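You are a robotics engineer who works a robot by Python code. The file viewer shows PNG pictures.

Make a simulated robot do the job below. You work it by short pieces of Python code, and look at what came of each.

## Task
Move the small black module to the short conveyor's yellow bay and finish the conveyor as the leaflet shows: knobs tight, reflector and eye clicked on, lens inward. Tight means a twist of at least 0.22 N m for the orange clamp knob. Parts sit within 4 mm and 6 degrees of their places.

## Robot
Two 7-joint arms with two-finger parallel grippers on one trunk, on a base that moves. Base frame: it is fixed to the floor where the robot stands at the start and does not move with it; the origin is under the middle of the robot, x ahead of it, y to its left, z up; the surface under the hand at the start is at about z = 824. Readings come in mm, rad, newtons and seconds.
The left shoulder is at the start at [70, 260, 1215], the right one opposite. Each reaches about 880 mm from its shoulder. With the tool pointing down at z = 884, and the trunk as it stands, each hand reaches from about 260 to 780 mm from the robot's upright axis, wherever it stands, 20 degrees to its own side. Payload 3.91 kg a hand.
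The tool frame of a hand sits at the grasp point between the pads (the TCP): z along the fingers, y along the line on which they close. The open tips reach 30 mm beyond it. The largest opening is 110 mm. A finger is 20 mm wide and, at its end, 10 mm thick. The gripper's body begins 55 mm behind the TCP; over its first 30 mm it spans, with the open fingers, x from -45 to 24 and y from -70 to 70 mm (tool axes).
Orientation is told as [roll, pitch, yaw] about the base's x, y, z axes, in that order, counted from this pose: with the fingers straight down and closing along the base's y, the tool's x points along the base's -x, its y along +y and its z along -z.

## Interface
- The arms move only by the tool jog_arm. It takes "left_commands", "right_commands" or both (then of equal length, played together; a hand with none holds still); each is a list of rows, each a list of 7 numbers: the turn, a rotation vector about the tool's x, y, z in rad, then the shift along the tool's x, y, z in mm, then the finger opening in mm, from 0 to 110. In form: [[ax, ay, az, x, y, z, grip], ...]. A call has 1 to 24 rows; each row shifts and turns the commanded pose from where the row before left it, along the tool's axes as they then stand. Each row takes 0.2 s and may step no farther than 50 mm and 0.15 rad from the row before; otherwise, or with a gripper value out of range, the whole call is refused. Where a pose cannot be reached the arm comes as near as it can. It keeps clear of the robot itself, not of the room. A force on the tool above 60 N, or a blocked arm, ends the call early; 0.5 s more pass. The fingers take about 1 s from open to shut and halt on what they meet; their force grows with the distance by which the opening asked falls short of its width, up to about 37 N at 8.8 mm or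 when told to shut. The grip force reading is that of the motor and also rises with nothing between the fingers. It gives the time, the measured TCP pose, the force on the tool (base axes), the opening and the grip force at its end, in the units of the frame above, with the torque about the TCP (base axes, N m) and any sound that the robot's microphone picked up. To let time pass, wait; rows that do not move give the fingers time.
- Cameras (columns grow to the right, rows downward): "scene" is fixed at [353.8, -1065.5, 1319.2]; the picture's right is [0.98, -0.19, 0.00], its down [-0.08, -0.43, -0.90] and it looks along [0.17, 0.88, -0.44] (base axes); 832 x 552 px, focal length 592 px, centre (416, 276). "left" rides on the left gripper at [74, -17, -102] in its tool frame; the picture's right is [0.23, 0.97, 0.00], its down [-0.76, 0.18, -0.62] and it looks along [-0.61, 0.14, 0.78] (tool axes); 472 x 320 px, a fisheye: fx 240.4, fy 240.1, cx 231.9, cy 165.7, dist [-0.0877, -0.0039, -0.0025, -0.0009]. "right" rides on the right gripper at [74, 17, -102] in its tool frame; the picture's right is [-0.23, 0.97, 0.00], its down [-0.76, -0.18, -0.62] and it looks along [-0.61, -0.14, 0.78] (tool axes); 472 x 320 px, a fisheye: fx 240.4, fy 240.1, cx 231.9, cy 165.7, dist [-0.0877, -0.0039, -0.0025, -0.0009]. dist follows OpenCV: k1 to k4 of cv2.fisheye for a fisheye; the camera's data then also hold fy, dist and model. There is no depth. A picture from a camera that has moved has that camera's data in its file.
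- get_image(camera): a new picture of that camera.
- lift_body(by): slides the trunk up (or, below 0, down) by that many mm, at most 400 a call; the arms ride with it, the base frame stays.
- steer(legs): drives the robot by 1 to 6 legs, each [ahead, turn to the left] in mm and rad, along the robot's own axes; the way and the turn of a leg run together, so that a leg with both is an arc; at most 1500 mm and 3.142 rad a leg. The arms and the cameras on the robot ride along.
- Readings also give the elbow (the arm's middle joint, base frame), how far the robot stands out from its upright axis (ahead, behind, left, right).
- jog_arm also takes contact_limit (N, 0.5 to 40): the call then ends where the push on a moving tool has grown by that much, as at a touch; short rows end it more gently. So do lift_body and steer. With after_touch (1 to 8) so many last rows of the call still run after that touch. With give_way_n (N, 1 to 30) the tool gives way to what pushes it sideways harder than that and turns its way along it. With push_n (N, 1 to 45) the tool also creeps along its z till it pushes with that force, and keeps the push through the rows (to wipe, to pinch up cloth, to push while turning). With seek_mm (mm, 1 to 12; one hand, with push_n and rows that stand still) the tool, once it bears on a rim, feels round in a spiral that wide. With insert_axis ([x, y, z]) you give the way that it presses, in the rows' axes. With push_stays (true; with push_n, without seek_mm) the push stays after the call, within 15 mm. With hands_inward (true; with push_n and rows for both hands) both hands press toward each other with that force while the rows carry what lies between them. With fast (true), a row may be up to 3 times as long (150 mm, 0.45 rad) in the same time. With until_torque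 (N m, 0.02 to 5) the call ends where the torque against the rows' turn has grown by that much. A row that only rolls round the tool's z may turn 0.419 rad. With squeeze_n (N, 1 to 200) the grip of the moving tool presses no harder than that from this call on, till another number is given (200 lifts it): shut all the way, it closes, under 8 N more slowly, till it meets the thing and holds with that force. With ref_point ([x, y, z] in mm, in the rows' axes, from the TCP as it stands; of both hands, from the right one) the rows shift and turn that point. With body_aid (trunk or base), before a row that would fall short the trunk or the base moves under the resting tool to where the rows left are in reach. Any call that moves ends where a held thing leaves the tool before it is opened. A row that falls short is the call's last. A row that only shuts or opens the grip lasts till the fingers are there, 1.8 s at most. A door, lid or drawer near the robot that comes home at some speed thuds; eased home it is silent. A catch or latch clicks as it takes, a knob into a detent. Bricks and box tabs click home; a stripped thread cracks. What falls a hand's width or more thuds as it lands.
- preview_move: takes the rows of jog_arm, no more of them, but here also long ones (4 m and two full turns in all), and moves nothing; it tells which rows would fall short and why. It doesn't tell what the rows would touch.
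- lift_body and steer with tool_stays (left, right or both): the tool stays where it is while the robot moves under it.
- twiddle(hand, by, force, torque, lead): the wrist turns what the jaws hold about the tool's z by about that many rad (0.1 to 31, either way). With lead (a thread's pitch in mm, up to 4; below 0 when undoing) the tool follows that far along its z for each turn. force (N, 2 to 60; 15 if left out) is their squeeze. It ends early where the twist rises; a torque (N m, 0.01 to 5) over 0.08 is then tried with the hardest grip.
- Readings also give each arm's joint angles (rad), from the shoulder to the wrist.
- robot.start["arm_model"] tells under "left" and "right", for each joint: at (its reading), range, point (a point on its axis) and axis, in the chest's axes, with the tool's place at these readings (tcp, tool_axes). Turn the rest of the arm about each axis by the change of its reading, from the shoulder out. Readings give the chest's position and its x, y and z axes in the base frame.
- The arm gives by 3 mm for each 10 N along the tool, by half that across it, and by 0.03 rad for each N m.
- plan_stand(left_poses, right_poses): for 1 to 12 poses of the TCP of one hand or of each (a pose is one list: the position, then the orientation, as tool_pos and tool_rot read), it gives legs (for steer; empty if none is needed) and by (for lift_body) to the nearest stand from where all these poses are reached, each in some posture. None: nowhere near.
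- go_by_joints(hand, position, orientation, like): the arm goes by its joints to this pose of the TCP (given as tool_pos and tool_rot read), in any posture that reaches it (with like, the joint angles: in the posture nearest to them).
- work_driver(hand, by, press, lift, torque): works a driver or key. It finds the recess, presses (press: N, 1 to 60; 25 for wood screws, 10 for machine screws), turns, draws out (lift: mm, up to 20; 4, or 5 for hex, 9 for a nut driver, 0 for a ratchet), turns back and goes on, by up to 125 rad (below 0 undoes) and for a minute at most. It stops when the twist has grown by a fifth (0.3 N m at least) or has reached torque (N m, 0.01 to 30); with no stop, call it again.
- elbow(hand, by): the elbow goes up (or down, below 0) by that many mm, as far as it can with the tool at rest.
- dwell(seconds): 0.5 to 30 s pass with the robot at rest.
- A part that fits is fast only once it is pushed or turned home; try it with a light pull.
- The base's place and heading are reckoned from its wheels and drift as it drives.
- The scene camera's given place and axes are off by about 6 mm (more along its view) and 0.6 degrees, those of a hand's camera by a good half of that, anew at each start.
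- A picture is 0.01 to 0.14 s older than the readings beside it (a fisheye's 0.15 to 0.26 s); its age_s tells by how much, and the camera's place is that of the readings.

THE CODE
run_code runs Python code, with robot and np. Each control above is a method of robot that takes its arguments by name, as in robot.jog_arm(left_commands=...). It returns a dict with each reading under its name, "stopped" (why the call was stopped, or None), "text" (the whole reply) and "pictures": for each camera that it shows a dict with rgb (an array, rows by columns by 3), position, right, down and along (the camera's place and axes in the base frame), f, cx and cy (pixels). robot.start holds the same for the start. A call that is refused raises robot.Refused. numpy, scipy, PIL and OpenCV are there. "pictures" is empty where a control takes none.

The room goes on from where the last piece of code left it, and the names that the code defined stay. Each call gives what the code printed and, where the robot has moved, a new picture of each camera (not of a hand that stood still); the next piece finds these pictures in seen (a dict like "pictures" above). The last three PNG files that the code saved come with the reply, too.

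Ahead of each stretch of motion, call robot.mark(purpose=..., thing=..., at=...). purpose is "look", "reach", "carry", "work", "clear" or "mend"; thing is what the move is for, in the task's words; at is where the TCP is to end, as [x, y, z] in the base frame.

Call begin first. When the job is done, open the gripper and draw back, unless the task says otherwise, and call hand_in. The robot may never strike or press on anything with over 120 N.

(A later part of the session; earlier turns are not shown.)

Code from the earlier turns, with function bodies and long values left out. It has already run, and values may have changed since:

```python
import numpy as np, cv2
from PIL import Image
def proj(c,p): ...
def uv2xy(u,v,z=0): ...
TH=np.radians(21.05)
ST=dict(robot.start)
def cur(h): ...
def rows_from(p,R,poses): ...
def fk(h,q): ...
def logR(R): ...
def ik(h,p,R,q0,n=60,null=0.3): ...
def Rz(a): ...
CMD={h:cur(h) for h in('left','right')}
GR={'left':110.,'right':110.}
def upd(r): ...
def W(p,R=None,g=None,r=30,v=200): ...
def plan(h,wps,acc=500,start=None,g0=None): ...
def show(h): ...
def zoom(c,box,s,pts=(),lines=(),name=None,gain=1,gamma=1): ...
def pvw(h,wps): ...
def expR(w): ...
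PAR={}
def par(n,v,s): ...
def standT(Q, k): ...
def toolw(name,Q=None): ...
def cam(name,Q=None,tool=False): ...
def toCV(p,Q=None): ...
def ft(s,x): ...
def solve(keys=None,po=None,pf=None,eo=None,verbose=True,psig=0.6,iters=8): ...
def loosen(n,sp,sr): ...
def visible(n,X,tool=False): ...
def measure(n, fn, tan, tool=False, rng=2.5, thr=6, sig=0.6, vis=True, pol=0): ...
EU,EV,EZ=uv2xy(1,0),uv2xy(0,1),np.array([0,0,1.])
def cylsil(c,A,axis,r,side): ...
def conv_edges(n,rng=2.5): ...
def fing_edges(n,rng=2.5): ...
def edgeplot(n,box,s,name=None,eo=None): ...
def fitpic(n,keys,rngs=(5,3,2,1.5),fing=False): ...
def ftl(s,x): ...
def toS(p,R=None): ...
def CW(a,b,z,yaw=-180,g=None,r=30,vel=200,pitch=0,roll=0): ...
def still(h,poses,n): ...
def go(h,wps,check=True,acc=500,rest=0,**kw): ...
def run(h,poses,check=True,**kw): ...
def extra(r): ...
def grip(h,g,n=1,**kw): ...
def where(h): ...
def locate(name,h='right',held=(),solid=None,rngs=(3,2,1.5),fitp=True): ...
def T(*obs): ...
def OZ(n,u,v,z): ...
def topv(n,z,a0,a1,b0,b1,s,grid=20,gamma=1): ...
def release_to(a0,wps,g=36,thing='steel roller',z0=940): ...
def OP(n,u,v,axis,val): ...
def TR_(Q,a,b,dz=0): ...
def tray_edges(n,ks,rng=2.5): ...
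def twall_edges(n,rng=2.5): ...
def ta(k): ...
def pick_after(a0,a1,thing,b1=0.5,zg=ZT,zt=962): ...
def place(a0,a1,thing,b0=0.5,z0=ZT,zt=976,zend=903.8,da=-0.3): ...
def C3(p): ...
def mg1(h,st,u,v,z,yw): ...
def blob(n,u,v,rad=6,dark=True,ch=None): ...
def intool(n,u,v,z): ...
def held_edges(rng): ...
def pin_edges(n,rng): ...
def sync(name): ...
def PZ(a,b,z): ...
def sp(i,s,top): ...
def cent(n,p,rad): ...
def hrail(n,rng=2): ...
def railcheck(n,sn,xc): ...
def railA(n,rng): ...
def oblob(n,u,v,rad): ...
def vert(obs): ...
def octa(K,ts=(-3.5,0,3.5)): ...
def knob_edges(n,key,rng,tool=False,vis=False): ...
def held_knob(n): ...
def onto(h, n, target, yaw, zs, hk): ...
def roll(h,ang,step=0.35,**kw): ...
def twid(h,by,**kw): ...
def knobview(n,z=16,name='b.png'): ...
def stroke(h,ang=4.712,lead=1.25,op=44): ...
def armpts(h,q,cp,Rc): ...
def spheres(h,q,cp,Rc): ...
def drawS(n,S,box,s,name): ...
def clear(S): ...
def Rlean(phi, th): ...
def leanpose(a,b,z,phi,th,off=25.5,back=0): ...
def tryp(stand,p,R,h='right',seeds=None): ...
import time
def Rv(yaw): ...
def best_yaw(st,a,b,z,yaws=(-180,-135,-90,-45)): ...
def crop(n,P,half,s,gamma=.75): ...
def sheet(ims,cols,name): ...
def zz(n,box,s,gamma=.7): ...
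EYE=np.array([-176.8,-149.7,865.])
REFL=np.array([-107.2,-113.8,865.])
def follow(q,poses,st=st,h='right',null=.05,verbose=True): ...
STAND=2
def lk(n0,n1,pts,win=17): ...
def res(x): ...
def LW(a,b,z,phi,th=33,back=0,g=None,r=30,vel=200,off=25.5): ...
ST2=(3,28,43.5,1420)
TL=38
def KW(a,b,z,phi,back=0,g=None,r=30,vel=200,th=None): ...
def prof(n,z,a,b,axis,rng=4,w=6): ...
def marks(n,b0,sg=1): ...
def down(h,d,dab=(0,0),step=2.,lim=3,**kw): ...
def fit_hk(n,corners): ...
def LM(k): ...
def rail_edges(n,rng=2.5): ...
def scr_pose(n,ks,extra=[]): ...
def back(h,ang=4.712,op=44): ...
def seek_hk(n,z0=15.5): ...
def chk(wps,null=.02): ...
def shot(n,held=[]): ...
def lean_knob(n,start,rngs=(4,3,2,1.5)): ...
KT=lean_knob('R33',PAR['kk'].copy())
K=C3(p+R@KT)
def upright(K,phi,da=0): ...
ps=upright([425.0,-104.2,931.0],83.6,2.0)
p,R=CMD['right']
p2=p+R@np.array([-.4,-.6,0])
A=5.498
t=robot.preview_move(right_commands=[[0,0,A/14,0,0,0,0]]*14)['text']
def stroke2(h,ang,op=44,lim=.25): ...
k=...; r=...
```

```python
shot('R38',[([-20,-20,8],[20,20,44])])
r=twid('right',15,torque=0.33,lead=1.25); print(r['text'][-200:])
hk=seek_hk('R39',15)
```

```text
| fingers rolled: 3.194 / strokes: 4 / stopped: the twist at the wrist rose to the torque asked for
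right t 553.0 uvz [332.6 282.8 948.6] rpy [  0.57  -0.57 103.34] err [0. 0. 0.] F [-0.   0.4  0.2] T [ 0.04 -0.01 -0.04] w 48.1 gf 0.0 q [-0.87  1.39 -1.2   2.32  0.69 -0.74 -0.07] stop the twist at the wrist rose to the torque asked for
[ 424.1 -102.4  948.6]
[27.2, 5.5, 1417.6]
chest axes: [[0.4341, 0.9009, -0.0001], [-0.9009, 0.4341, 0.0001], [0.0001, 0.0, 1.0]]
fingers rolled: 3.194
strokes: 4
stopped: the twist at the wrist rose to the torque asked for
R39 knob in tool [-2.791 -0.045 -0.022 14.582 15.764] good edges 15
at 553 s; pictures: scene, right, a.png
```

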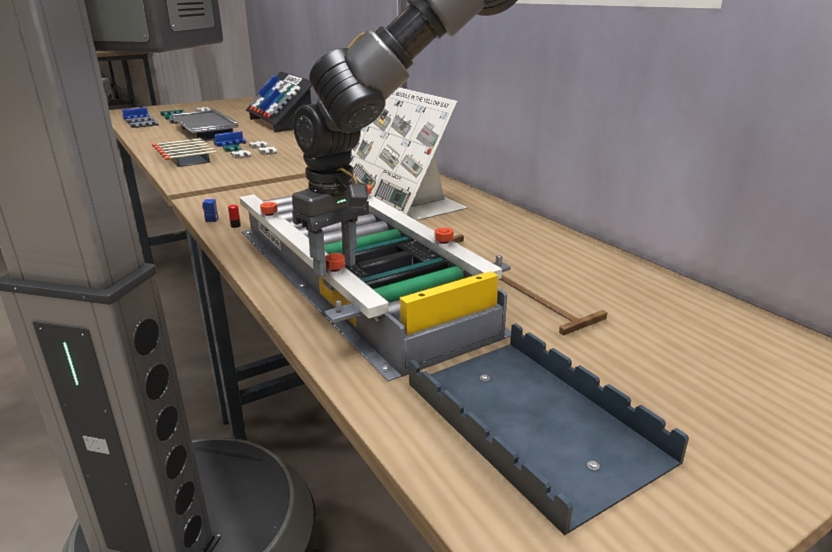

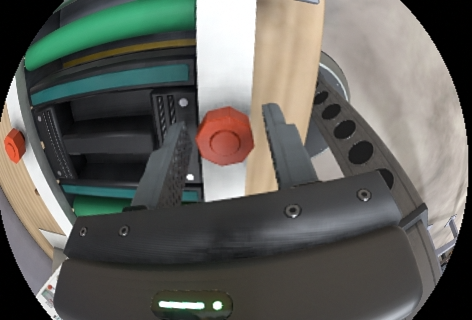

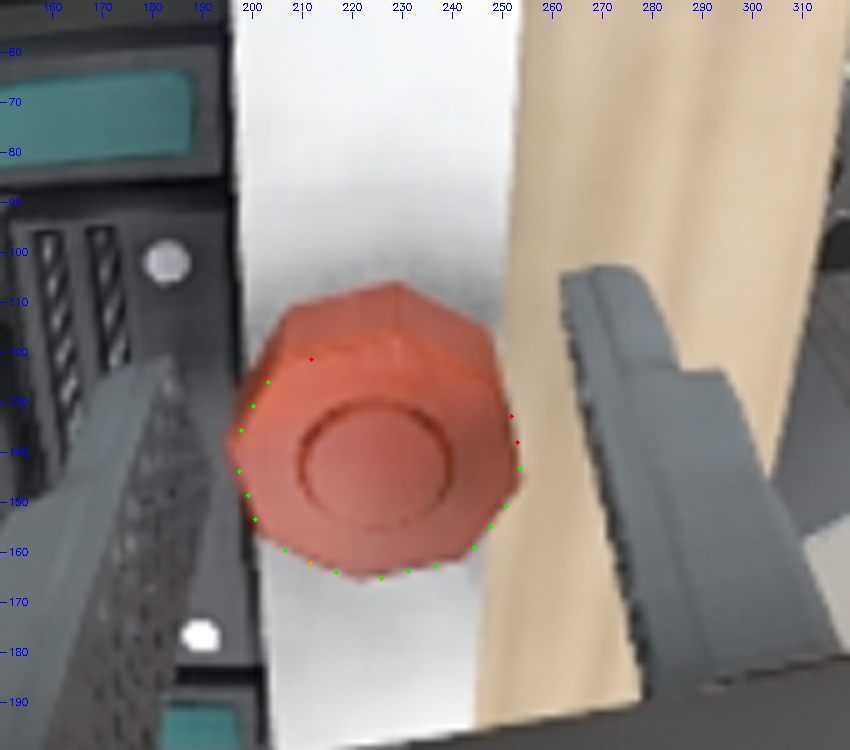

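```python
ims=[]
for P_ in (PZ(525,-144,908),PZ(525,144,908)):
    for n in ['R7','R8','R13','R14','R17','R19','R20','R21','R28','R29','R30','R34','R35','R36','R38','R39','S8']:
        try:
            if visible(n,P_[None]+[0,0,8])[0]: ims.append(crop(n,P_,22,6,1.0))
        except Exception as e: print(n,e)
sheet(ims,5,'a.png')
```

```text
at 553 s; pictures: a.png
```

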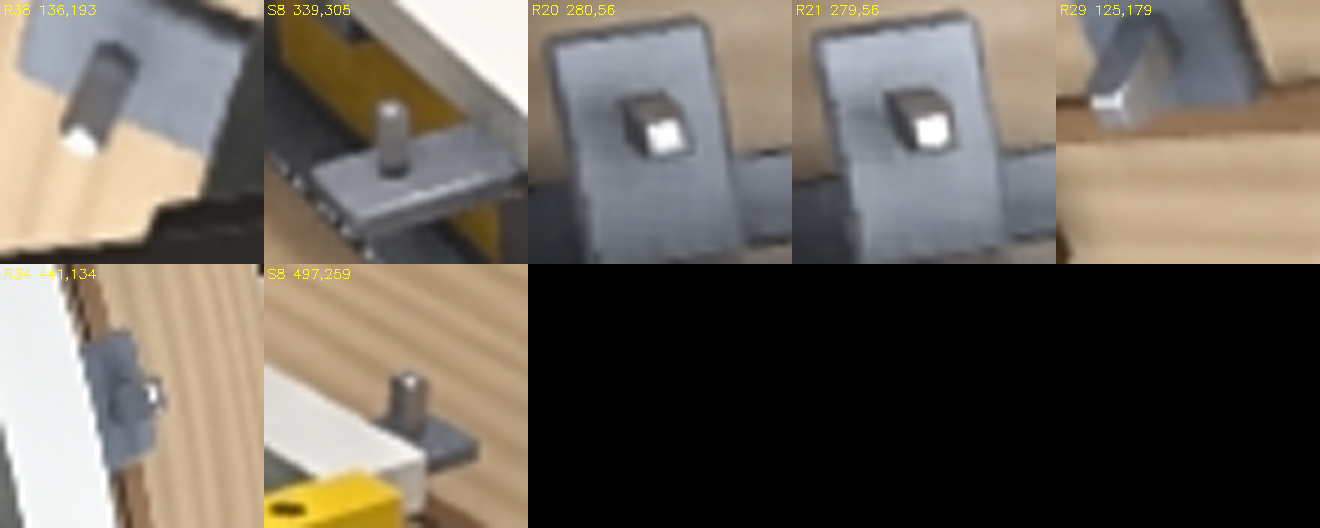

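```python
def pose_by_knob(n,stud,hk,ks):
    loosen(n,3,.005); c=cam(n,tool=True); uvk=proj(c,np.array([hk[0],hk[1],hk[3]])).ravel()
    return (n,lambda Q:PZ(stud[0],stud[1],stud[2]),uvk)
hk=seek_hk('R38',15); ex=pose_by_knob('R38',(425.5,-103.7,935.3),hk,[]); scr_pose('R38',['nl'],[ex])
print('near top',T(('R38',127.0,194.1),('S8',337.75,300.6)),'foot',T(('R38',133.1,180.2),('S8',338.4,310.9)))
print('far top',T(('R21',280.25,55.9),('R34',444.25,133.6),('S8',498.9,256.1),('R29',111.75,174.9)),'foot',T(('R21',275.8,51.6),('S8',499.4,264.1)))
Image.fromarray(np.hstack([topv('R21',917,505,545,125,165,14,grid=5),topv('R21',899,505,545,125,165,14,grid=5)])).save('a.png')
Image.fromarray(np.hstack([topv('R38',917,505,545,-165,-125,14,grid=5),topv('R38',899,505,545,-165,-125,14,grid=5)])).save('b.png')
```

```text
R38 knob in tool [-1.053 -0.499  0.005 14.88  15.757] good edges 15
it 7 n 18 median |r| 0.787 prior 6.5
R38 [ 427.5 -102.5  945. ] [ -0.07   0.07 -52.39] corr [ 1.78 -1.9  -4.26] sd [0.49 0.59 1.14] [[5.3, 7.2]]
near top (array([ 523.2, -149.5,  914.1]), [[3.9, 3.2], [-3.1, 0.9]]) foot (array([ 522.1, -149.2,  896.9]), [[3.6, 3.0], [-3.0, 0.8]])
far top (array([527.6, 141.5, 914.4]), [[3.5, 3.2], [-1.1, 2.9], [-1.5, 0.3], [7.0, 7.0]]) foot (array([524.7, 147.6, 898. ]), [[0.7, -1.0], [-0.8, -0.1]])
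at 553 s; pictures: a.png, b.png
```

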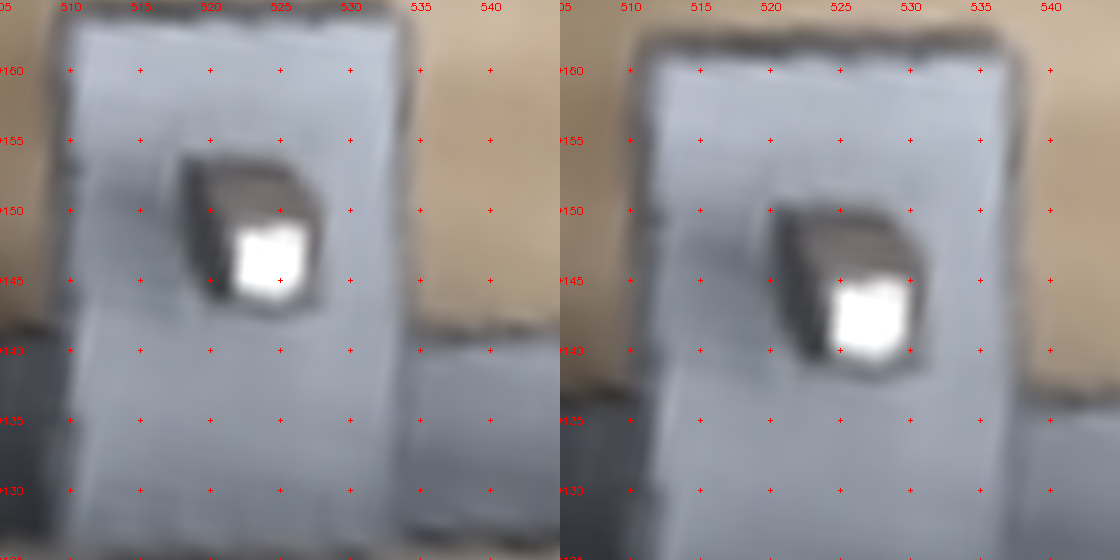

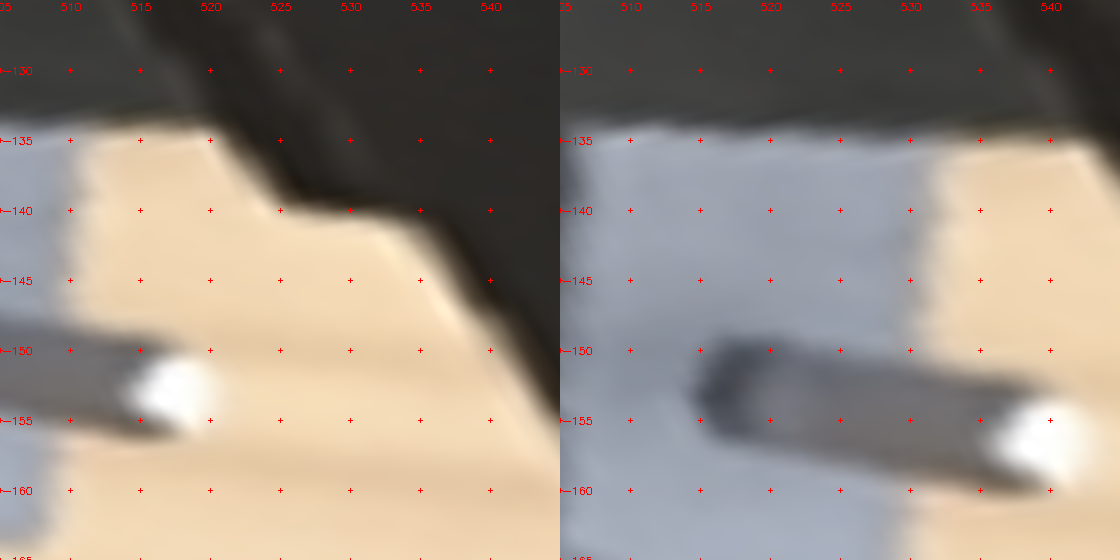

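```python
print('far top',T(('R21',280.25,55.9),('R34',444.25,133.6),('S8',498.9,256.1)))
print('near by scene',OZ('S8',337.75,300.6,916),OZ('S8',338.4,310.9,898.5),'far by scene',OZ('S8',498.9,256.1,916))
CMD['right']=toS(*toolw('R39')); p,R=CMD['right']
wps=[W(p+[0,0,46],None,None,r=16,v=110),CW(400,60,995,125,r=70,vel=220),CW(230,150,995,165,r=90,vel=220,g=44),CW(30,70,995,215,r=90,vel=220),CW(REFL[0],REFL[1],975,255,r=30,vel=220),CW(REFL[0],REFL[1],915,255,vel=120)]
q=chk(wps+[CW(REFL[0],REFL[1],867,255)])
```

```text
far top (array([525.3, 145.9, 913.9]), [[0.2, -0.9], [-0.3, 0.3], [-0.4, -0.4]])
near by scene [ 526.3 -146.   916. ] [ 524.8 -145.6  898.5] far by scene [530.7 142.1 916. ]
0 [ 424.  -102.2  994.5] [-0.85  1.46 -1.36  2.45  0.91 -0.71 -0.23] err 0.0 margin 0.06(j4) {'wall': 378, 'leaf': 427, 'table': 190}
1 [400.  60. 995.] [-0.54  1.82 -1.04  2.3   0.03 -0.51  0.27] err 0.0 margin 0.07(j4) {'wall': 306, 'leaf': 330, 'table': 230}
2 [230. 150. 995.] [ 0.15  1.24 -0.52  2.19 -1.47 -0.47  0.16] err 0.6 margin 0.00(j5) {'wall': 277, 'leaf': 166, 'table': 231}
3 [ 30.  70. 995.] [ 1.16  0.7  -1.66  2.16 -1.44 -0.46  0.03] err 5.1 margin 0.00(j5) {'wall': 242, 'leaf': 149, 'table': 231}
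4 [-107.2 -113.8  975. ] [ 1.29 -0.02 -1.96  1.92 -1.31 -0.39 -0.17] err 0.0 margin 0.03(j5) {'wall': 249, 'leaf': 200, 'table': 212}
5 [-107.2 -113.8  915. ] [ 1.22 -0.04 -2.08  1.77 -1.15 -0.44 -0.31] err 0.0 margin 0.18(j5) {'wall': 368, 'leaf': 282, 'table': 151}
6 [-107.2 -113.8  867. ] [ 1.12 -0.04 -2.12  1.62 -1.06 -0.48 -0.45] err 0.0 margin 0.33(j5) {'wall': 379, 'leaf': 273, 'table': 104}
27 rows: every row is in reach
at 553 s; pictures: scene
```

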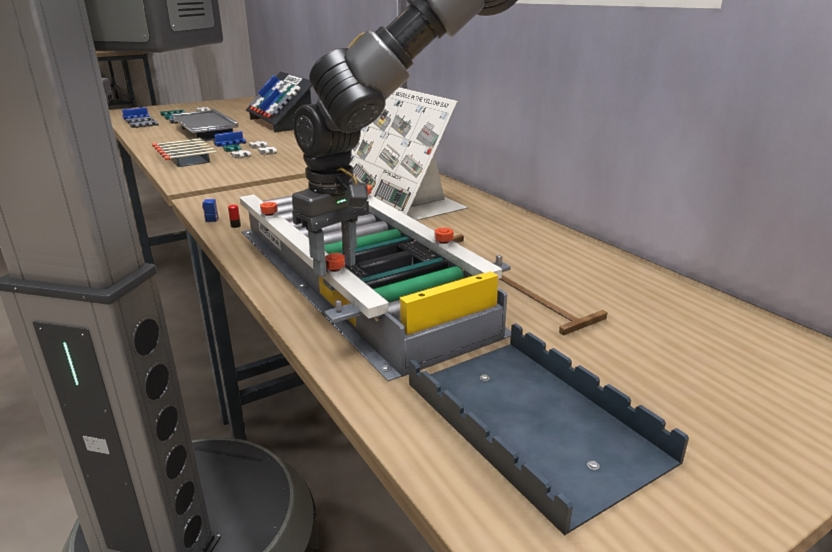

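```python
wps=[W(p+[0,0,44],None,None,r=16,v=140),CW(395,55,990,125,r=80,vel=220),CW(230,140,990,165,r=90,vel=220,g=44),CW(30,60,990,215,r=90,vel=220),CW(REFL[0],REFL[1],965,255,r=30,vel=220),CW(REFL[0],REFL[1],917,255,vel=160)]
for acc in(500,700): print(len(plan('right',wps,acc)))
ps=plan('right',wps,700); assert len(ps)<=24
t=robot.preview_move(right_commands=rows_from(*CMD['right'],ps))['text']; print(t); assert 'every row is in reach' in t
robot.mark(purpose='reach',thing='reflector',at=CW(REFL[0],REFL[1],867,255)['p'].round(0).tolist())
r=run('right',ps); r=grip('right',44,2)
shot('R40'); Image.fromarray(zoom(cam('R40'),(100,0,340,200),5,pts=[PZ(*REFL),PZ(*EYE)],gamma=.9)).save('a.png'); print(C3(toolw('R40')[0]))
```

```text
25
24
every row is in reach
right t 558.3 uvz [-198.2  282.1  917.2] rpy [   0.06    0.   -106.25] err [0.6 0.5 0.2] F [-0.8 -0.   0. ] T [-0.   -0.01  0.  ] w 43.7 gf 0.0 q [ 1.21 -0.02 -2.06  1.78 -1.18 -0.45 -0.3 ] stop None
right t 558.8 uvz [-198.3  282.5  917.4] rpy [   0.06    0.06 -106.36] err [0.5 0.9 0.4] F [-0.2 -0.3 -0.4] T [ 0.02 -0.02  0.  ] w 43.7 gf 0.2 q [ 1.21 -0.02 -2.06  1.79 -1.18 -0.46 -0.29] stop None
[-106.7 -113.3  917.4]
at 559 s; pictures: scene, right, a.png
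```

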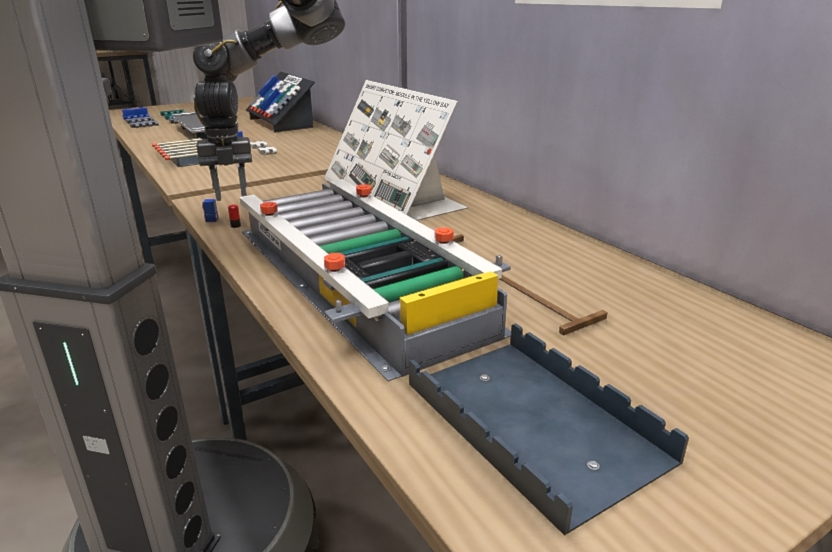

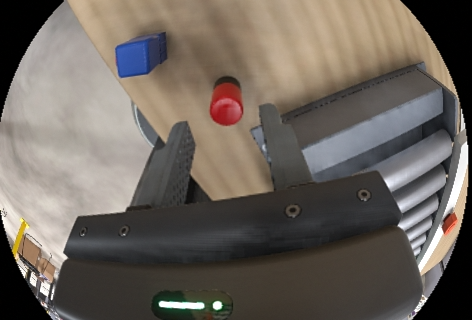

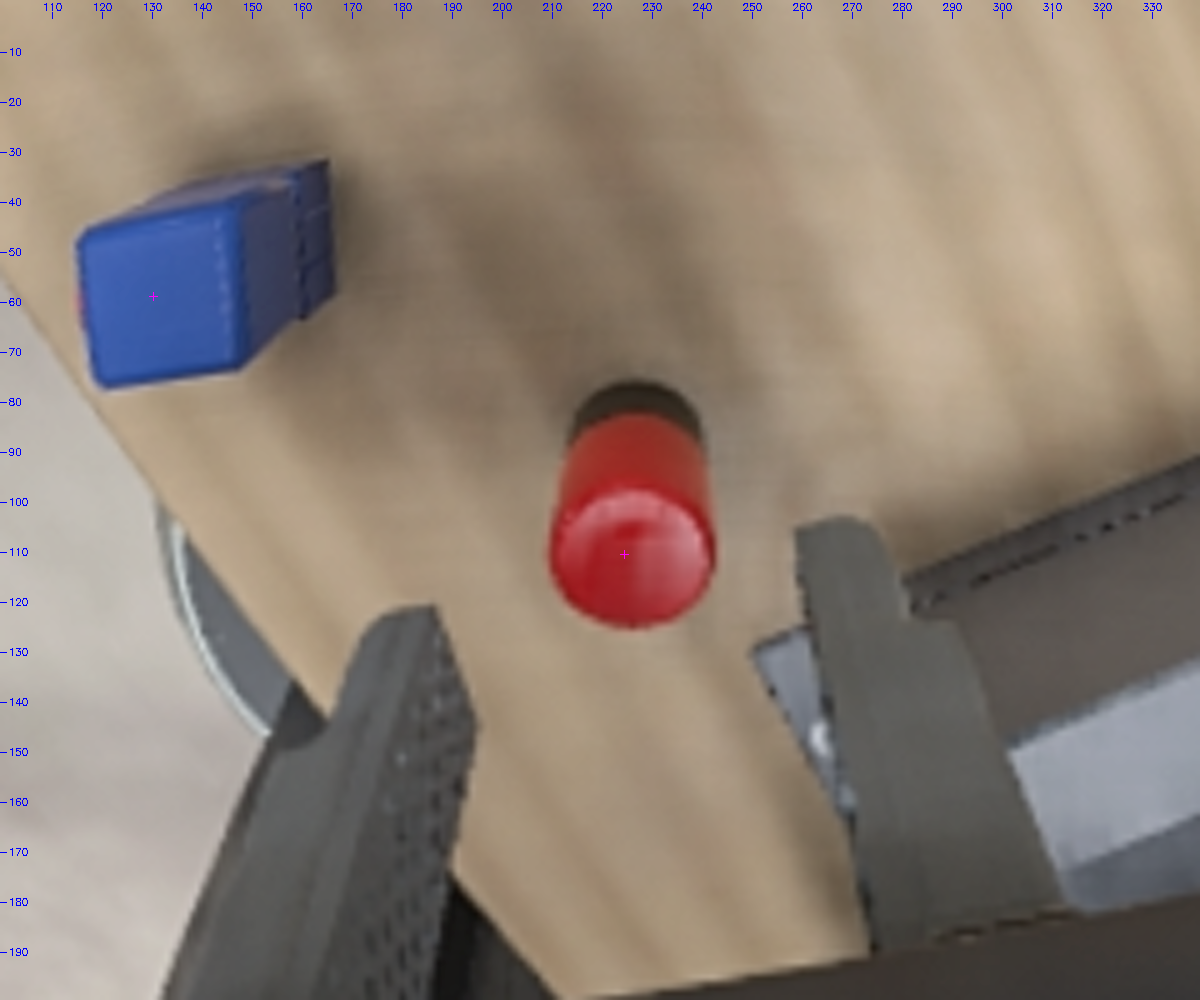

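```python
def cyl_edges(n,key,rng,tool=False):
    # params: x,y,r,ztop,zbot,rbot ; outline: far half of the top, near half of the bottom, both sides
    c=cam(n,tool=tool); K=PAR[key]; o=c['position'] if tool else toCV(c['position']); az=np.arctan2(o[1]-K[1],o[0]-K[0])
    F=(lambda X:X) if tool else (lambda X:PZ(X[:,0],X[:,1],X[:,2])); Dn=(lambda t:t) if tool else (lambda t:t[:,:1]*EU+t[:,1:2]*EV+t[:,2:3]*EZ)
    E=[]
    for zi,ri,angs in((3,2,az+np.pi+np.radians(np.arange(-80,81,10))),(4,5,az+np.radians(np.arange(-70,71,10)))):
        f=lambda Q,c,zi=zi,ri=ri,angs=angs:F(np.c_[Q[key][0]+Q[key][ri]*np.cos(angs),Q[key][1]+Q[key][ri]*np.sin(angs),Q[key][zi]+0*angs])
        E+=measure(n,f,Dn(np.c_[-np.sin(angs),np.cos(angs),0*angs]),tool,rng,thr=8,sig=.5,vis=False)
    if not tool:
      for s in(1,-1):
        an=az+s*np.arccos(K[2]/np.hypot(o[0]-K[0],o[1]-K[1])); t=np.linspace(.1,.6,6)
        f=lambda Q,c,an=an,t=t:F(np.c_[Q[key][0]+Q[key][2]*np.cos(an)+0*t,Q[key][1]+Q[key][2]*np.sin(an)+0*t,Q[key][3]+(Q[key][4]-Q[key][3])*t])
        E+=measure(n,f,Dn(np.tile([0,0,1.],(6,1))),tool,rng,thr=8,sig=.5,vis=False)
    return E
par('refl',[REFL[0],REFL[1]+1,11.5,865,817,11.5],[3,3,1.5,1.5,1.0,1.5])
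for rng in(3,2,1.5):
    E=cyl_edges('R40','refl',rng); sd=solve(['refl'],po=[],pf=[],eo=E,verbose=False)
print(PAR['refl'],sd['refl']); edgeplot('R40',(190,60,270,140),10,'a.png',eo=E)
Image.fromarray(topv('R40',865,-205,-145,-180,-120,12,grid=10)).save('b.png')
```

```text
[-106.442 -113.031   11.692  865.324  816.938   11.944] [0.406 0.258 0.126 1.01  0.928 0.339]
at 559 s; pictures: a.png, b.png
```

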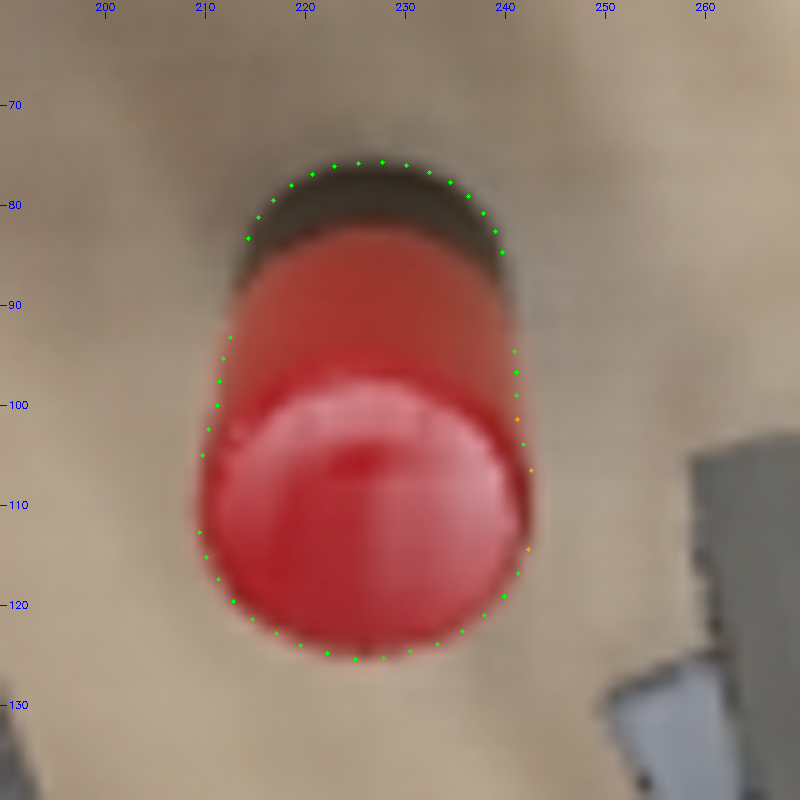

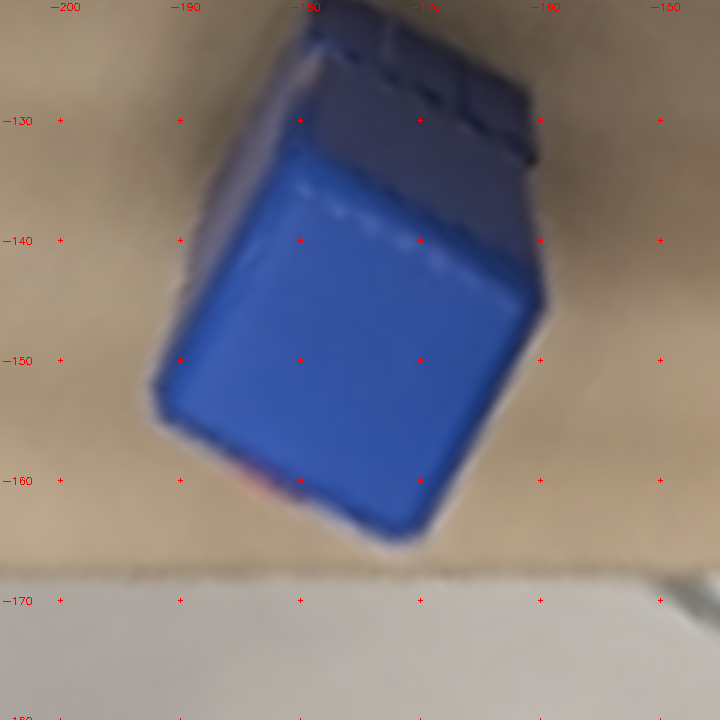

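```python
sync('R40')
wps=[CW(-106.4,-113.0,867,255,g=38,vel=90)]
r=go('right',wps); r=grip('right',0); r=grip('right',0,1)
shot('R41')
par('hr',[0,0,11.8,2,50,11.9],[2,1,.3,1.5,1.5,.3])
for rng in(4,3,2,1.5):
    E=cyl_edges('R41','hr',rng,True); sd=solve(['hr'],po=[],pf=[],eo=E,verbose=False)
print(PAR['hr'],sd['hr']); edgeplot('R41',(170,70,290,190),7,'a.png',eo=E)
```

```text
right t 560.5 uvz [-197.2  280.9  866.8] rpy [  -0.17    0.06 -105.91] err [ 0.8 -1.5 -0.2] F [-0.2 -0.2 -0.6] T [-0.02 -0.    0.02] w 37.8 gf 0.1 q [ 1.12 -0.02 -2.11  1.64 -1.07 -0.48 -0.46] stop None
right t 561.0 uvz [-197.5  281.   866.8] rpy [  -0.17    0.06 -105.91] err [ 0.5 -1.4 -0.2] F [-0.3  0.1  0.9] T [ 0.03 -0.01 -0.02] w 23.0 gf 37.1 q [ 1.12 -0.02 -2.11  1.64 -1.07 -0.48 -0.46] stop None
right t 561.3 uvz [-197.5  281.   866.8] rpy [  -0.17    0.06 -105.91] err [ 0.5 -1.4 -0.2] F [-0.1  0.1 -0.2] T [ 0.01 -0.   -0.01] w 22.9 gf 36.9 q [ 1.12 -0.02 -2.11  1.64 -1.07 -0.48 -0.46] stop None
[ 0.14  -0.067 11.773  1.615 50.448 11.838] [0.523 0.178 0.181 0.756 1.22  0.218]
at 561 s; pictures: scene, right, a.png
```

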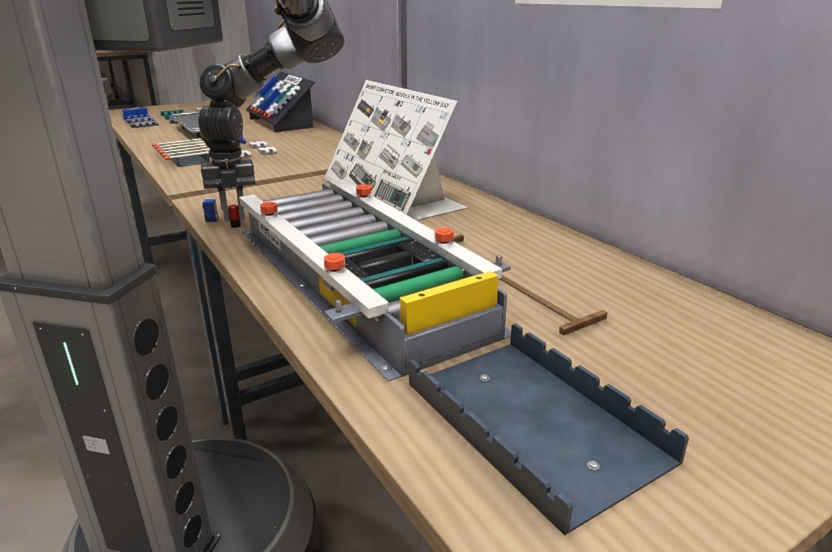

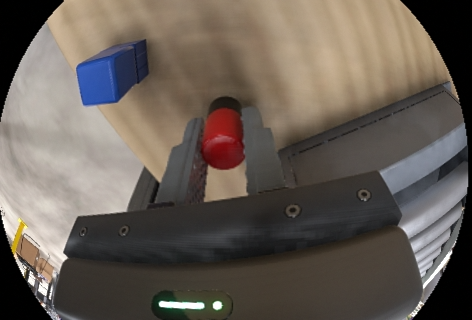

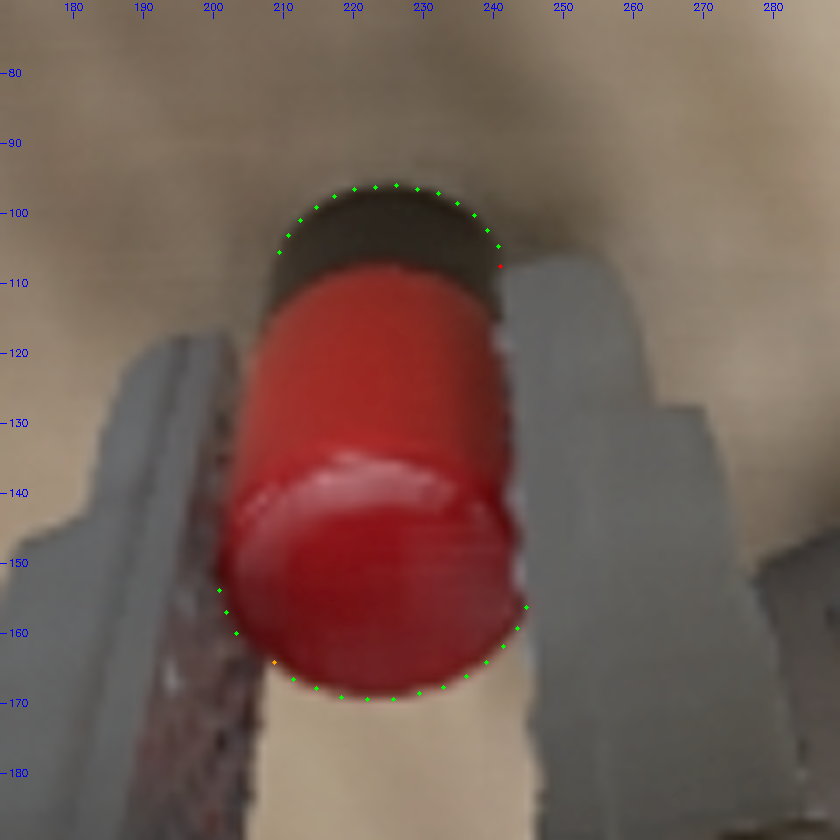

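```python
HR=np.array([0.14,-0.07,50.2]); p,R=CMD['right']
wps=[W(p+[0,0,110],None,None,r=40,v=200),CW(-20,60,1003,220,r=100,vel=220),CW(230,165,1003,165,r=110,vel=220),CW(460,60,1003,120,r=100,vel=220),CW(525,-144.5,1002,100,vel=220)]
q=chk(wps+[CW(525,-144.5,948,100)]); print(len(plan('right',wps,600)))
```

```text
0 [-106.4 -113.   977. ] [ 1.34 -0.04 -2.02  1.94 -1.24 -0.37 -0.14] err 0.0 margin 0.23(j5) {'wall': 367, 'leaf': 272, 'table': 117}
1 [ -20.   60. 1003.] [ 1.48  0.5  -2.08  2.09 -1.12 -0.34  0.03] err 0.0 margin 0.24(j5) {'wall': 244, 'leaf': 193, 'table': 217}
2 [ 230.  165. 1003.] [ 1.47  1.35 -2.14  2.18 -1.   -0.38  0.17] err 0.0 margin 0.28(j4) {'wall': 223, 'leaf': 144, 'table': 240}
3 [ 460.   60. 1003.] [ 1.27  2.07 -2.27  2.2  -0.64 -0.37  0.13] err 0.0 margin 0.24(j4) {'wall': 279, 'leaf': 183, 'table': 240}
4 [ 525.  -144.5 1002. ] [ 1.32  2.57 -2.57  2.24 -0.38 -0.4  -0.24] err 104.9 margin 0.00(j3) {'wall': 420, 'leaf': 396, 'table': 237}
5 [ 525.  -144.5  948. ] [ 1.5   2.57 -2.57  2.13 -0.44 -0.44 -0.31] err 165.3 margin 0.00(j2) {'wall': 503, 'leaf': 474, 'table': 193}
28 rows: right hand would fall short: row 22, 23, 24 (row 22: joint 2, 3 at its end (1 is at the shoulder); short by 46.0 mm and 0.07 rad; another posture of the arm reaches the last pose; with body_aid the robot looks for a place from which the rows are in reach)
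26
at 561 s; pictures: scene
```

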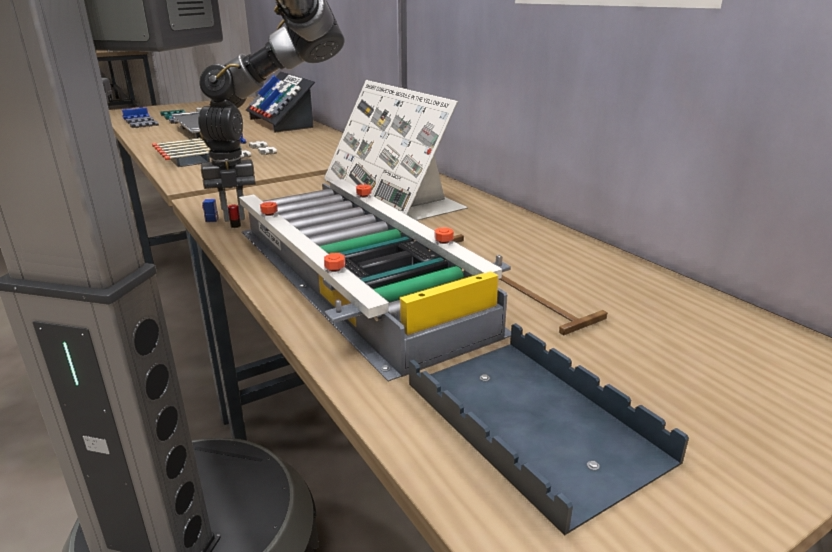

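```python
def LC(a,b,z,yaw,laz=0,lth=0,g=None,r=100,vel=220):
    # upright pose with given yaw, then leaning so that the wrist goes toward azimuth laz (deg, from +a toward +b) by lth
    ax=np.cross([0,0,1.],np.cos(np.radians(laz))*EU+np.sin(np.radians(laz))*EV); R=expR(ax*np.radians(lth))@Rv(yaw); p,R=toS(PZ(a,b,z),R); return W(p,R,g,r,vel)
def sim(wps,q0=None,start=None,null=.02,st=None):
    st=st or ST2; ps=plan('right',wps,600,start=start); Rs,ts=standT(PAR,STAND); c=uv2xy(st[0],st[1],st[3]); Rb=Rz(TH+np.radians(st[2])); q=np.array(ST['right_joint angles'] if q0 is None else q0); mg=9; er=0; prev=start or CMD['right']; dq=0
    for p,R,g in ps:
        q1=q
        for t in(.5,1):
            pp=prev[0]+(p-prev[0])*t; RR=prev[1]@expR(t*logR(prev[1].T@R)); q,err,m_,_=ik('right',Rb.T@(Rs@pp+ts-c),Rb.T@Rs@RR,q,13,null=null); mg=min(mg,m_.min()); er=max(er,err)
        prev=(p,R); dq=max(dq,np.abs(q-q1).max())
    return q,mg,er,len(ps),dq
t0=time.time(); out=[]
for laz2,l2 in((0,0),(0,15),(0,28),(90,20),(-90,20),(180,20)):
  for laz3,l3 in((0,0),(0,25),(-45,25),(45,25),(-90,25),(90,25)):
    wps=[W(p+[0,0,110],None,None,r=40,v=200),CW(-20,60,1003,220,r=100,vel=220),LC(230,165,1003,165,laz2,l2,r=110),LC(460,60,1003,120,laz3,l3),CW(525,-144.5,1002,100,vel=220)]
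    q,mg,er,n,dq=sim(wps); out.append((er,laz2,l2,laz3,l3,q.round(2),round(mg,2),n,round(dq,2)))
for o in sorted(out,key=lambda o:(round(o[0]),-o[6]))[:12]: print(o)
print(time.time()-t0)
```

```text
(np.float64(1.714869557549537), -90, 20, -90, 25, array([-0.27,  1.34, -2.41,  2.2 ,  1.33, -0.44, -0.1 ]), np.float64(0.0), 26, np.float64(0.5))
(np.float64(13.77916626640441), 0, 28, -90, 25, array([-0.27,  1.34, -2.41,  2.2 ,  1.33, -0.44, -0.1 ]), np.float64(0.0), 27, np.float64(0.45))
(np.float64(104.92980185648122), 0, 0, 0, 0, array([ 1.32,  2.57, -2.57,  2.24, -0.38, -0.4 , -0.24]), np.float64(0.0), 26, np.float64(0.18))
(np.float64(104.93197152191941), 0, 0, 0, 25, array([ 1.32,  2.57, -2.57,  2.24, -0.38, -0.4 , -0.24]), np.float64(0.0), 26, np.float64(0.16))
(np.float64(104.9378693241494), 0, 0, -45, 25, array([ 1.32,  2.57, -2.57,  2.24, -0.38, -0.4 , -0.24]), np.float64(0.0), 26, np.float64(0.21))
(np.float64(104.92487160869473), 0, 0, 45, 25, array([ 1.32,  2.57, -2.57,  2.24, -0.38, -0.4 , -0.24]), np.float64(0.0), 26, np.float64(0.14))
(np.float64(104.93911052065913), 0, 0, -90, 25, array([ 1.32,  2.57, -2.57,  2.24, -0.38, -0.4 , -0.24]), np.float64(0.0), 26, np.float64(0.3))
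(np.float64(104.92049309668121), 0, 0, 90, 25, array([ 1.32,  2.57, -2.57,  2.24, -0.38, -0.4 , -0.24]), np.float64(0.0), 26, np.float64(0.19))
(np.float64(104.92972208237775), 0, 15, 0, 0, array([ 1.32,  2.57, -2.57,  2.24, -0.38, -0.4 , -0.24]), np.float64(0.0), 26, np.float64(0.25))
(np.float64(104.93198704934744), 0, 15, 0, 25, array([ 1.32,  2.57, -2.57,  2.24, -0.38, -0.4 , -0.24]), np.float64(0.0), 26, np.float64(0.19))
(np.float64(104.93786579912017), 0, 15, -45, 25, array([ 1.32,  2.57, -2.57,  2.24, -0.38, -0.4 , -0.24]), np.float64(0.0), 26, np.float64(0.17))
(np.float64(104.92479670440582), 0, 15, 45, 25, array([ 1.32,  2.57, -2.57,  2.24, -0.38, -0.4 , -0.24]), np.float64(0.0), 26, np.float64(0.21))
3.7003066539764404
at 561 s; pictures: none, as the robot has not moved
```

```python
cS=uv2xy(3,28,1418); RbS=Rz(TH+np.radians(43.5))
def swivel(P_,Rw,q0,n=60,d=.08):
    p=RbS.T@(P_-cS); R=RbS.T@Rw; q0,err,m_,pts=ik('right',p,R,q0,40,null=0); out=[(q0,m_.min(),pts[3])]
    for sg in(1,-1):
        q=q0.copy(); pv=None; L=[]
        for k in range(n):
            tp,tR,pts,axs=fk('right',q); J=np.vstack([np.cross(axs,tp-pts).T/300,axs.T]); nv=np.linalg.svd(J)[2][-1]
            nv=nv*(sg*np.sign(nv[0]) if pv is None else np.sign(nv@pv)); pv=nv
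            q,err,m_,pts=ik('right',p,R,q+d*nv,8,null=0)
            if m_.min()<=1e-6 or err>1: break
            L.append((q,m_.min(),pts[3]))
        out=out+L if sg==1 else L[::-1]+out
    return out
for nm,P_,yw,q0 in(('refl up',PZ(-106,-113,977),255,[1.34,-.04,-2.02,1.94,-1.24,-.37,-.14]),('mid',PZ(230,165,1003),165,[1.47,1.35,-2.14,2.18,-1,-.38,.17]),('right',PZ(460,60,1003),120,[1.27,2.07,-2.27,2.2,-.64,-.37,.13]),('peg',PZ(525,-144.5,1002),100,[-.27,1.34,-2.41,2.2,1.33,-.44,-.1])):
    print(nm); o=swivel(P_,Rv(yw),q0)
    for q,m,e in o[::5]+o[-1:]: print('  ',q.round(2),round(m,2),C3(cS+RbS@e).round())
```

```text
refl up
   [ 1.21  0.01 -1.84  1.92 -1.45 -0.43 -0.18] 0.02 [ -22.  102. 1276.]
   [ 1.38 -0.06 -2.06  1.95 -1.19 -0.35 -0.13] 0.28 [ -50.   97. 1332.]
   [ 1.53 -0.16 -2.27  1.97 -0.93 -0.29 -0.06] 0.24 [ -78.   73. 1384.]
   [ 1.67 -0.3  -2.48  1.99 -0.65 -0.24  0.01] 0.09 [-102.   32. 1428.]
   [ 1.72 -0.37 -2.55  1.99 -0.55 -0.23  0.04] 0.01 [-111.   11. 1443.]
mid
   [ 0.21  1.28 -0.56  2.17 -1.45 -0.43  0.14] 0.01 [ 461.  152. 1301.]
   [ 0.43  1.34 -0.87  2.17 -1.33 -0.41  0.15] 0.14 [ 457.  164. 1327.]
   [ 0.67  1.37 -1.17  2.17 -1.24 -0.4   0.16] 0.22 [ 452.  173. 1345.]
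   [ 0.92  1.38 -1.47  2.18 -1.17 -0.39  0.16] 0.29 [ 446.  180. 1360.]
   [ 1.18  1.38 -1.78  2.18 -1.1  -0.39  0.17] 0.34 [ 440.  186. 1373.]
   [ 1.42  1.36 -2.08  2.18 -1.03 -0.38  0.18] 0.33 [ 432.  193. 1388.]
   [ 1.66  1.32 -2.39  2.18 -0.93 -0.37  0.19] 0.18 [ 419.  201. 1406.]
   [ 1.75  1.29 -2.51  2.18 -0.88 -0.37  0.19] 0.06 [ 412.  205. 1415.]
right
   [-1.12  1.97 -0.98  2.2   0.6  -0.37  0.26] 0.03 [ 416.  200. 1456.]
   [-0.81  1.9  -1.13  2.21  0.41 -0.36  0.24] 0.31 [ 449.  178. 1475.]
   [-0.49  1.87 -1.32  2.21  0.26 -0.36  0.22] 0.31 [ 475.  156. 1486.]
   [-0.17  1.85 -1.52  2.21  0.13 -0.36  0.21] 0.3 [ 497.  135. 1492.]
   [ 0.15  1.86 -1.73  2.21  0.01 -0.35  0.2 ] 0.3 [ 518.  113. 1494.]
   [ 0.46  1.88 -1.93  2.21 -0.13 -0.36  0.18] 0.3 [ 539.   87. 1492.]
   [ 0.78  1.93 -2.1   2.21 -0.3  -0.36  0.16] 0.31 [ 562.   56. 1484.]
   [ 1.09  2.01 -2.22  2.21 -0.5  -0.36  0.14] 0.31 [ 585.   16. 1466.]
   [ 1.37  2.12 -2.28  2.2  -0.75 -0.38  0.12] 0.29 [ 604.  -30. 1434.]
   [ 1.62  2.25 -2.27  2.2  -1.03 -0.39  0.09] 0.3 [ 613.  -76. 1386.]
   [ 1.86  2.38 -2.21  2.19 -1.32 -0.42  0.07] 0.14 [ 608. -112. 1328.]
   [ 1.95  2.42 -2.18  2.18 -1.44 -0.43  0.06] 0.02 [ 601. -123. 1303.]
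peg
   [-1.13  1.41 -1.39  2.22  1.09 -0.42 -0.12] 0.02 [ 561.   64. 1373.]
   [-0.87  1.41 -1.69  2.21  1.15 -0.42 -0.12] 0.28 [ 555.   70. 1362.]
   [-0.62  1.4  -1.99  2.21  1.22 -0.43 -0.11] 0.25 [ 549.   75. 1349.]
   [-0.37  1.37 -2.29  2.21  1.3  -0.43 -0.11] 0.17 [ 541.   80. 1332.]
   [-0.19  1.32 -2.54  2.21  1.39 -0.44 -0.1 ] 0.03 [ 532.   85. 1314.]
at 561 s; pictures: none, as the robot has not moved
```

```python
rg=np.random.default_rng(1); out=[]; t0=time.time(); p,R=CMD['right']
def mk(x):
    return [W(p+[0,0,110],None,None,r=40,v=200),LC(x[0],x[1],1005,220,x[2],x[3]),LC(x[4],x[5],1005,165,x[6],x[7],r=110),LC(x[8],x[9],1005,120,x[10],x[11]),CW(525,-144.5,1002,100,vel=220)]
while time.time()-t0<25:
    x=[rg.uniform(-30,40),rg.uniform(20,80),rg.uniform(-180,180),rg.uniform(0,22),rg.uniform(200,300),rg.uniform(110,230),rg.uniform(-180,180),rg.uniform(0,22),rg.uniform(400,560),rg.uniform(-20,150),rg.uniform(-180,180),rg.uniform(0,22)]
    q,mg,er,n,dq=sim(mk(x)); out.append((er,np.round(x),q.round(2),round(mg,2),n,round(dq,2)))
print(len(out))
for o in sorted(out,key=lambda o:(round(o[0]),-o[3]))[:10]: print(round(o[0],1),o[1].astype(int).tolist(),*o[2:])
for q1 in([0.46,1.88,-1.93,2.21,-.13,-.36,.18],[0.78,1.93,-2.1,2.21,-.3,-.36,.16],[0.15,1.86,-1.73,2.21,0,-.35,.2]):
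    w=CW(460,60,1003,120); print(sim([CW(525,-144.5,1002,100),CW(525,-144.5,948,100)],q0=q1,start=(w['p'],w['R'])))
```

```text
202
8.1 [27, 34, 108, 14, 280, 158, -18, 20, 411, 7, 170, 20] [-0.23  1.33 -2.47  2.2   1.36 -0.44 -0.1 ] 0.0 27 0.74
17.3 [0, 36, -56, 22, 296, 120, -67, 16, 406, -14, -164, 19] [-0.24  1.34 -2.45  2.2   1.35 -0.44 -0.1 ] 0.0 25 1.2
33.2 [23, 41, 93, 1, 295, 135, -8, 20, 441, 19, 175, 20] [-0.23  1.33 -2.47  2.2   1.36 -0.44 -0.1 ] 0.0 26 0.8
41.9 [-9, 48, 46, 15, 221, 181, 16, 14, 418, 1, 171, 18] [-0.23  1.33 -2.47  2.2   1.36 -0.44 -0.1 ] 0.0 26 0.7
62.0 [-18, 69, -72, 14, 236, 136, -117, 2, 412, -8, -148, 18] [-0.25  1.34 -2.44  2.2   1.34 -0.44 -0.1 ] 0.0 25 1.24
68.3 [17, 30, 31, 21, 291, 212, -78, 21, 432, 48, -139, 12] [-0.24  1.33 -2.46  2.2   1.35 -0.44 -0.1 ] 0.0 27 0.69
104.9 [6, 77, -128, 21, 231, 161, 118, 9, 488, -15, 91, 12] [ 1.32  2.57 -2.57  2.24 -0.38 -0.4  -0.24] 0.0 26 0.19
104.9 [-7, 67, -71, 10, 213, 158, -107, 6, 520, 28, -5, 22] [ 1.32  2.57 -2.57  2.24 -0.38 -0.4  -0.24] 0.0 26 0.19
104.9 [37, 63, 15, 6, 216, 226, 6, 3, 500, 112, 41, 20] [ 1.32  2.57 -2.57  2.24 -0.38 -0.4  -0.24] 0.0 28 0.16
104.9 [-27, 52, -15, 1, 264, 212, 33, 6, 534, 67, 4, 17] [ 1.32  2.57 -2.57  2.24 -0.38 -0.4  -0.24] 0.0 27 0.15
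(array([-0.21 ,  1.273, -2.351,  2.061,  1.191, -0.52 ,  0.054]), np.float64(0.0), np.float64(0.06793306902285617), 9, np.float64(0.37079577086716287))
(array([-0.21 ,  1.273, -2.351,  2.061,  1.191, -0.52 ,  0.054]), np.float64(0.0), np.float64(66.28689167639959), 9, np.float64(0.5464605959775388))
(array([-0.277,  1.289, -2.258,  2.063,  1.157, -0.513,  0.048]), np.float64(0.18602746856725094), np.float64(6.207827606292078e-13), 9, np.float64(0.2644187940217634))
at 561 s; pictures: none, as the robot has not moved
```

```python
p,R=CMD['right']
for mid in((230,170,1045,165),(330,150,1045,145)):
  wps=[W(p+[0,0,115],None,None,r=40,v=200),CW(-20,70,1020,220,r=100,vel=220)]+([CW(160,170,1040,180,r=100,vel=220)] if mid[0]>300 else [])+[CW(*mid,vel=220)]
  qa,mg,er,n,dq=sim(wps); print(mid,qa.round(2),round(mg,2),round(er,1),n); pvw('right',wps)
  o=swivel(PZ(525,-144.5,1042),Rv(100),[-.5,1.4,-2.1,2.3,1.3,-.43,-.1]); qb=max(o,key=lambda t:t[1])[0]; print(qb.round(2),max(t[1] for t in o))
  for t in np.linspace(0,1,9):
    q=qa+(qb-qa)*t; tp,tR,pts,axs=fk('right',q); tw=cS+RbS@tp; Rw=RbS@tR
    print('  ',C3(tw),'foot',C3(tw+Rw@HR),'tilt',np.degrees(np.arccos(-Rw[2,2])).round(),'elbow',C3(cS+RbS@pts[3]).round(),clear(spheres('right',q,cS,RbS)))
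```

```text
(230, 170, 1045, 165) [ 1.6   1.4  -2.11  2.25 -1.16 -0.31  0.24] 0.2 0.0 16
16 rows: every row is in reach
[-0.95  1.45 -1.74  2.31  1.28 -0.35 -0.21] 0.18450480456778484
   [ 230.  170. 1043.] foot [230.  170.2 992.8] tilt 0.0 elbow [ 443.  187. 1405.] {'wall': 257, 'leaf': 172, 'table': 280}
   [227.2  93.7 991.4] foot [221.7  85.  942.2] tilt 12.0 elbow [ 450.  180. 1379.] {'wall': 286, 'leaf': 198, 'table': 219}
   [234.9  22.  960.4] foot [224.3   7.3 913.6] tilt 21.0 elbow [ 462.  168. 1358.] {'wall': 298, 'leaf': 236, 'table': 180}
   [252.9 -38.1 945.5] foot [237.7 -55.4 900.9] tilt 27.0 elbow [ 477.  153. 1343.] {'wall': 314, 'leaf': 279, 'table': 158}
   [282.3 -83.7 942. ] foot [ 264.1 -100.5  898.4] tilt 30.0 elbow [ 495.  135. 1336.] {'wall': 331, 'leaf': 327, 'table': 151}
   [ 324.9 -115.4  947.8] foot [ 306.3 -129.2  903.3] tilt 28.0 elbow [ 513.  117. 1336.] {'wall': 349, 'leaf': 383, 'table': 162}
   [ 381.6 -135.1  963.8] foot [ 365.8 -144.5  917.1] tilt 22.0 elbow [ 529.  101. 1344.] {'wall': 366, 'leaf': 438, 'table': 184}
   [ 450.2 -144.8  993.7] foot [ 440.9 -149.4  944.6] tilt 12.0 elbow [ 543.   87. 1359.] {'wall': 380, 'leaf': 494, 'table': 221}
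code145:8: RuntimeWarning: invalid value encountered in arccos
  print('  ',C3(tw),'foot',C3(tw+Rw@HR),'tilt',np.degrees(np.arccos(-Rw[2,2])).round(),'elbow',C3(cS+RbS@pts[3]).round(),clear(spheres('right',q,cS,RbS)))
   [ 525.  -144.5 1042. ] foot [ 525.1 -144.4  991.8] tilt nan elbow [ 553.   77. 1378.] {'wall': 389, 'leaf': 541, 'table': 279}
(330, 150, 1045, 145) [ 1.56  1.75 -2.08  2.27 -1.17 -0.32  0.26] 0.2 0.0 18
19 rows: every row is in reach
[-0.95  1.45 -1.74  2.31  1.28 -0.35 -0.21] 0.18450480456778484
   [ 330.  150. 1043.] foot [330.  150.2 992.8] tilt 0.0 elbow [ 539.  100. 1403.] {'wall': 294, 'leaf': 252, 'table': 280}
   [ 320.7  104.4 1009.8] foot [316.8 100.1 959.9] tilt 7.0 elbow [ 531.  109. 1413.] {'wall': 326, 'leaf': 259, 'table': 242}
   [318.4  55.3 984.5] foot [310.7  47.3 935.5] tilt 13.0 elbow [ 523.  118. 1414.] {'wall': 348, 'leaf': 277, 'table': 213}
   [324.2   6.5 968.1] foot [313.1  -3.9 920.3] tilt 18.0 elbow [ 517.  125. 1408.] {'wall': 341, 'leaf': 307, 'table': 193}
   [339.7 -38.2 960.8] foot [326.  -49.3 913.8] tilt 21.0 elbow [ 515.  127. 1396.] {'wall': 340, 'leaf': 346, 'table': 185}
   [366.6 -76.5 962.7] foot [352.2 -86.4 915.6] tilt 21.0 elbow [ 518.  122. 1384.] {'wall': 344, 'leaf': 391, 'table': 186}
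   [ 406.7 -107.   974.6] foot [ 394.  -114.3  926.5] tilt 17.0 elbow [ 526.  111. 1375.] {'wall': 355, 'leaf': 437, 'table': 199}
   [ 460.4 -129.8  999.4] foot [ 452.5 -133.5  950. ] tilt 10.0 elbow [ 539.   96. 1372.] {'wall': 371, 'leaf': 492, 'table': 229}
   [ 525.  -144.5 1042. ] foot [ 525.1 -144.4  991.8] tilt nan elbow [ 553.   77. 1378.] {'wall': 389, 'leaf': 541, 'table': 279}
at 561 s; pictures: scene
```

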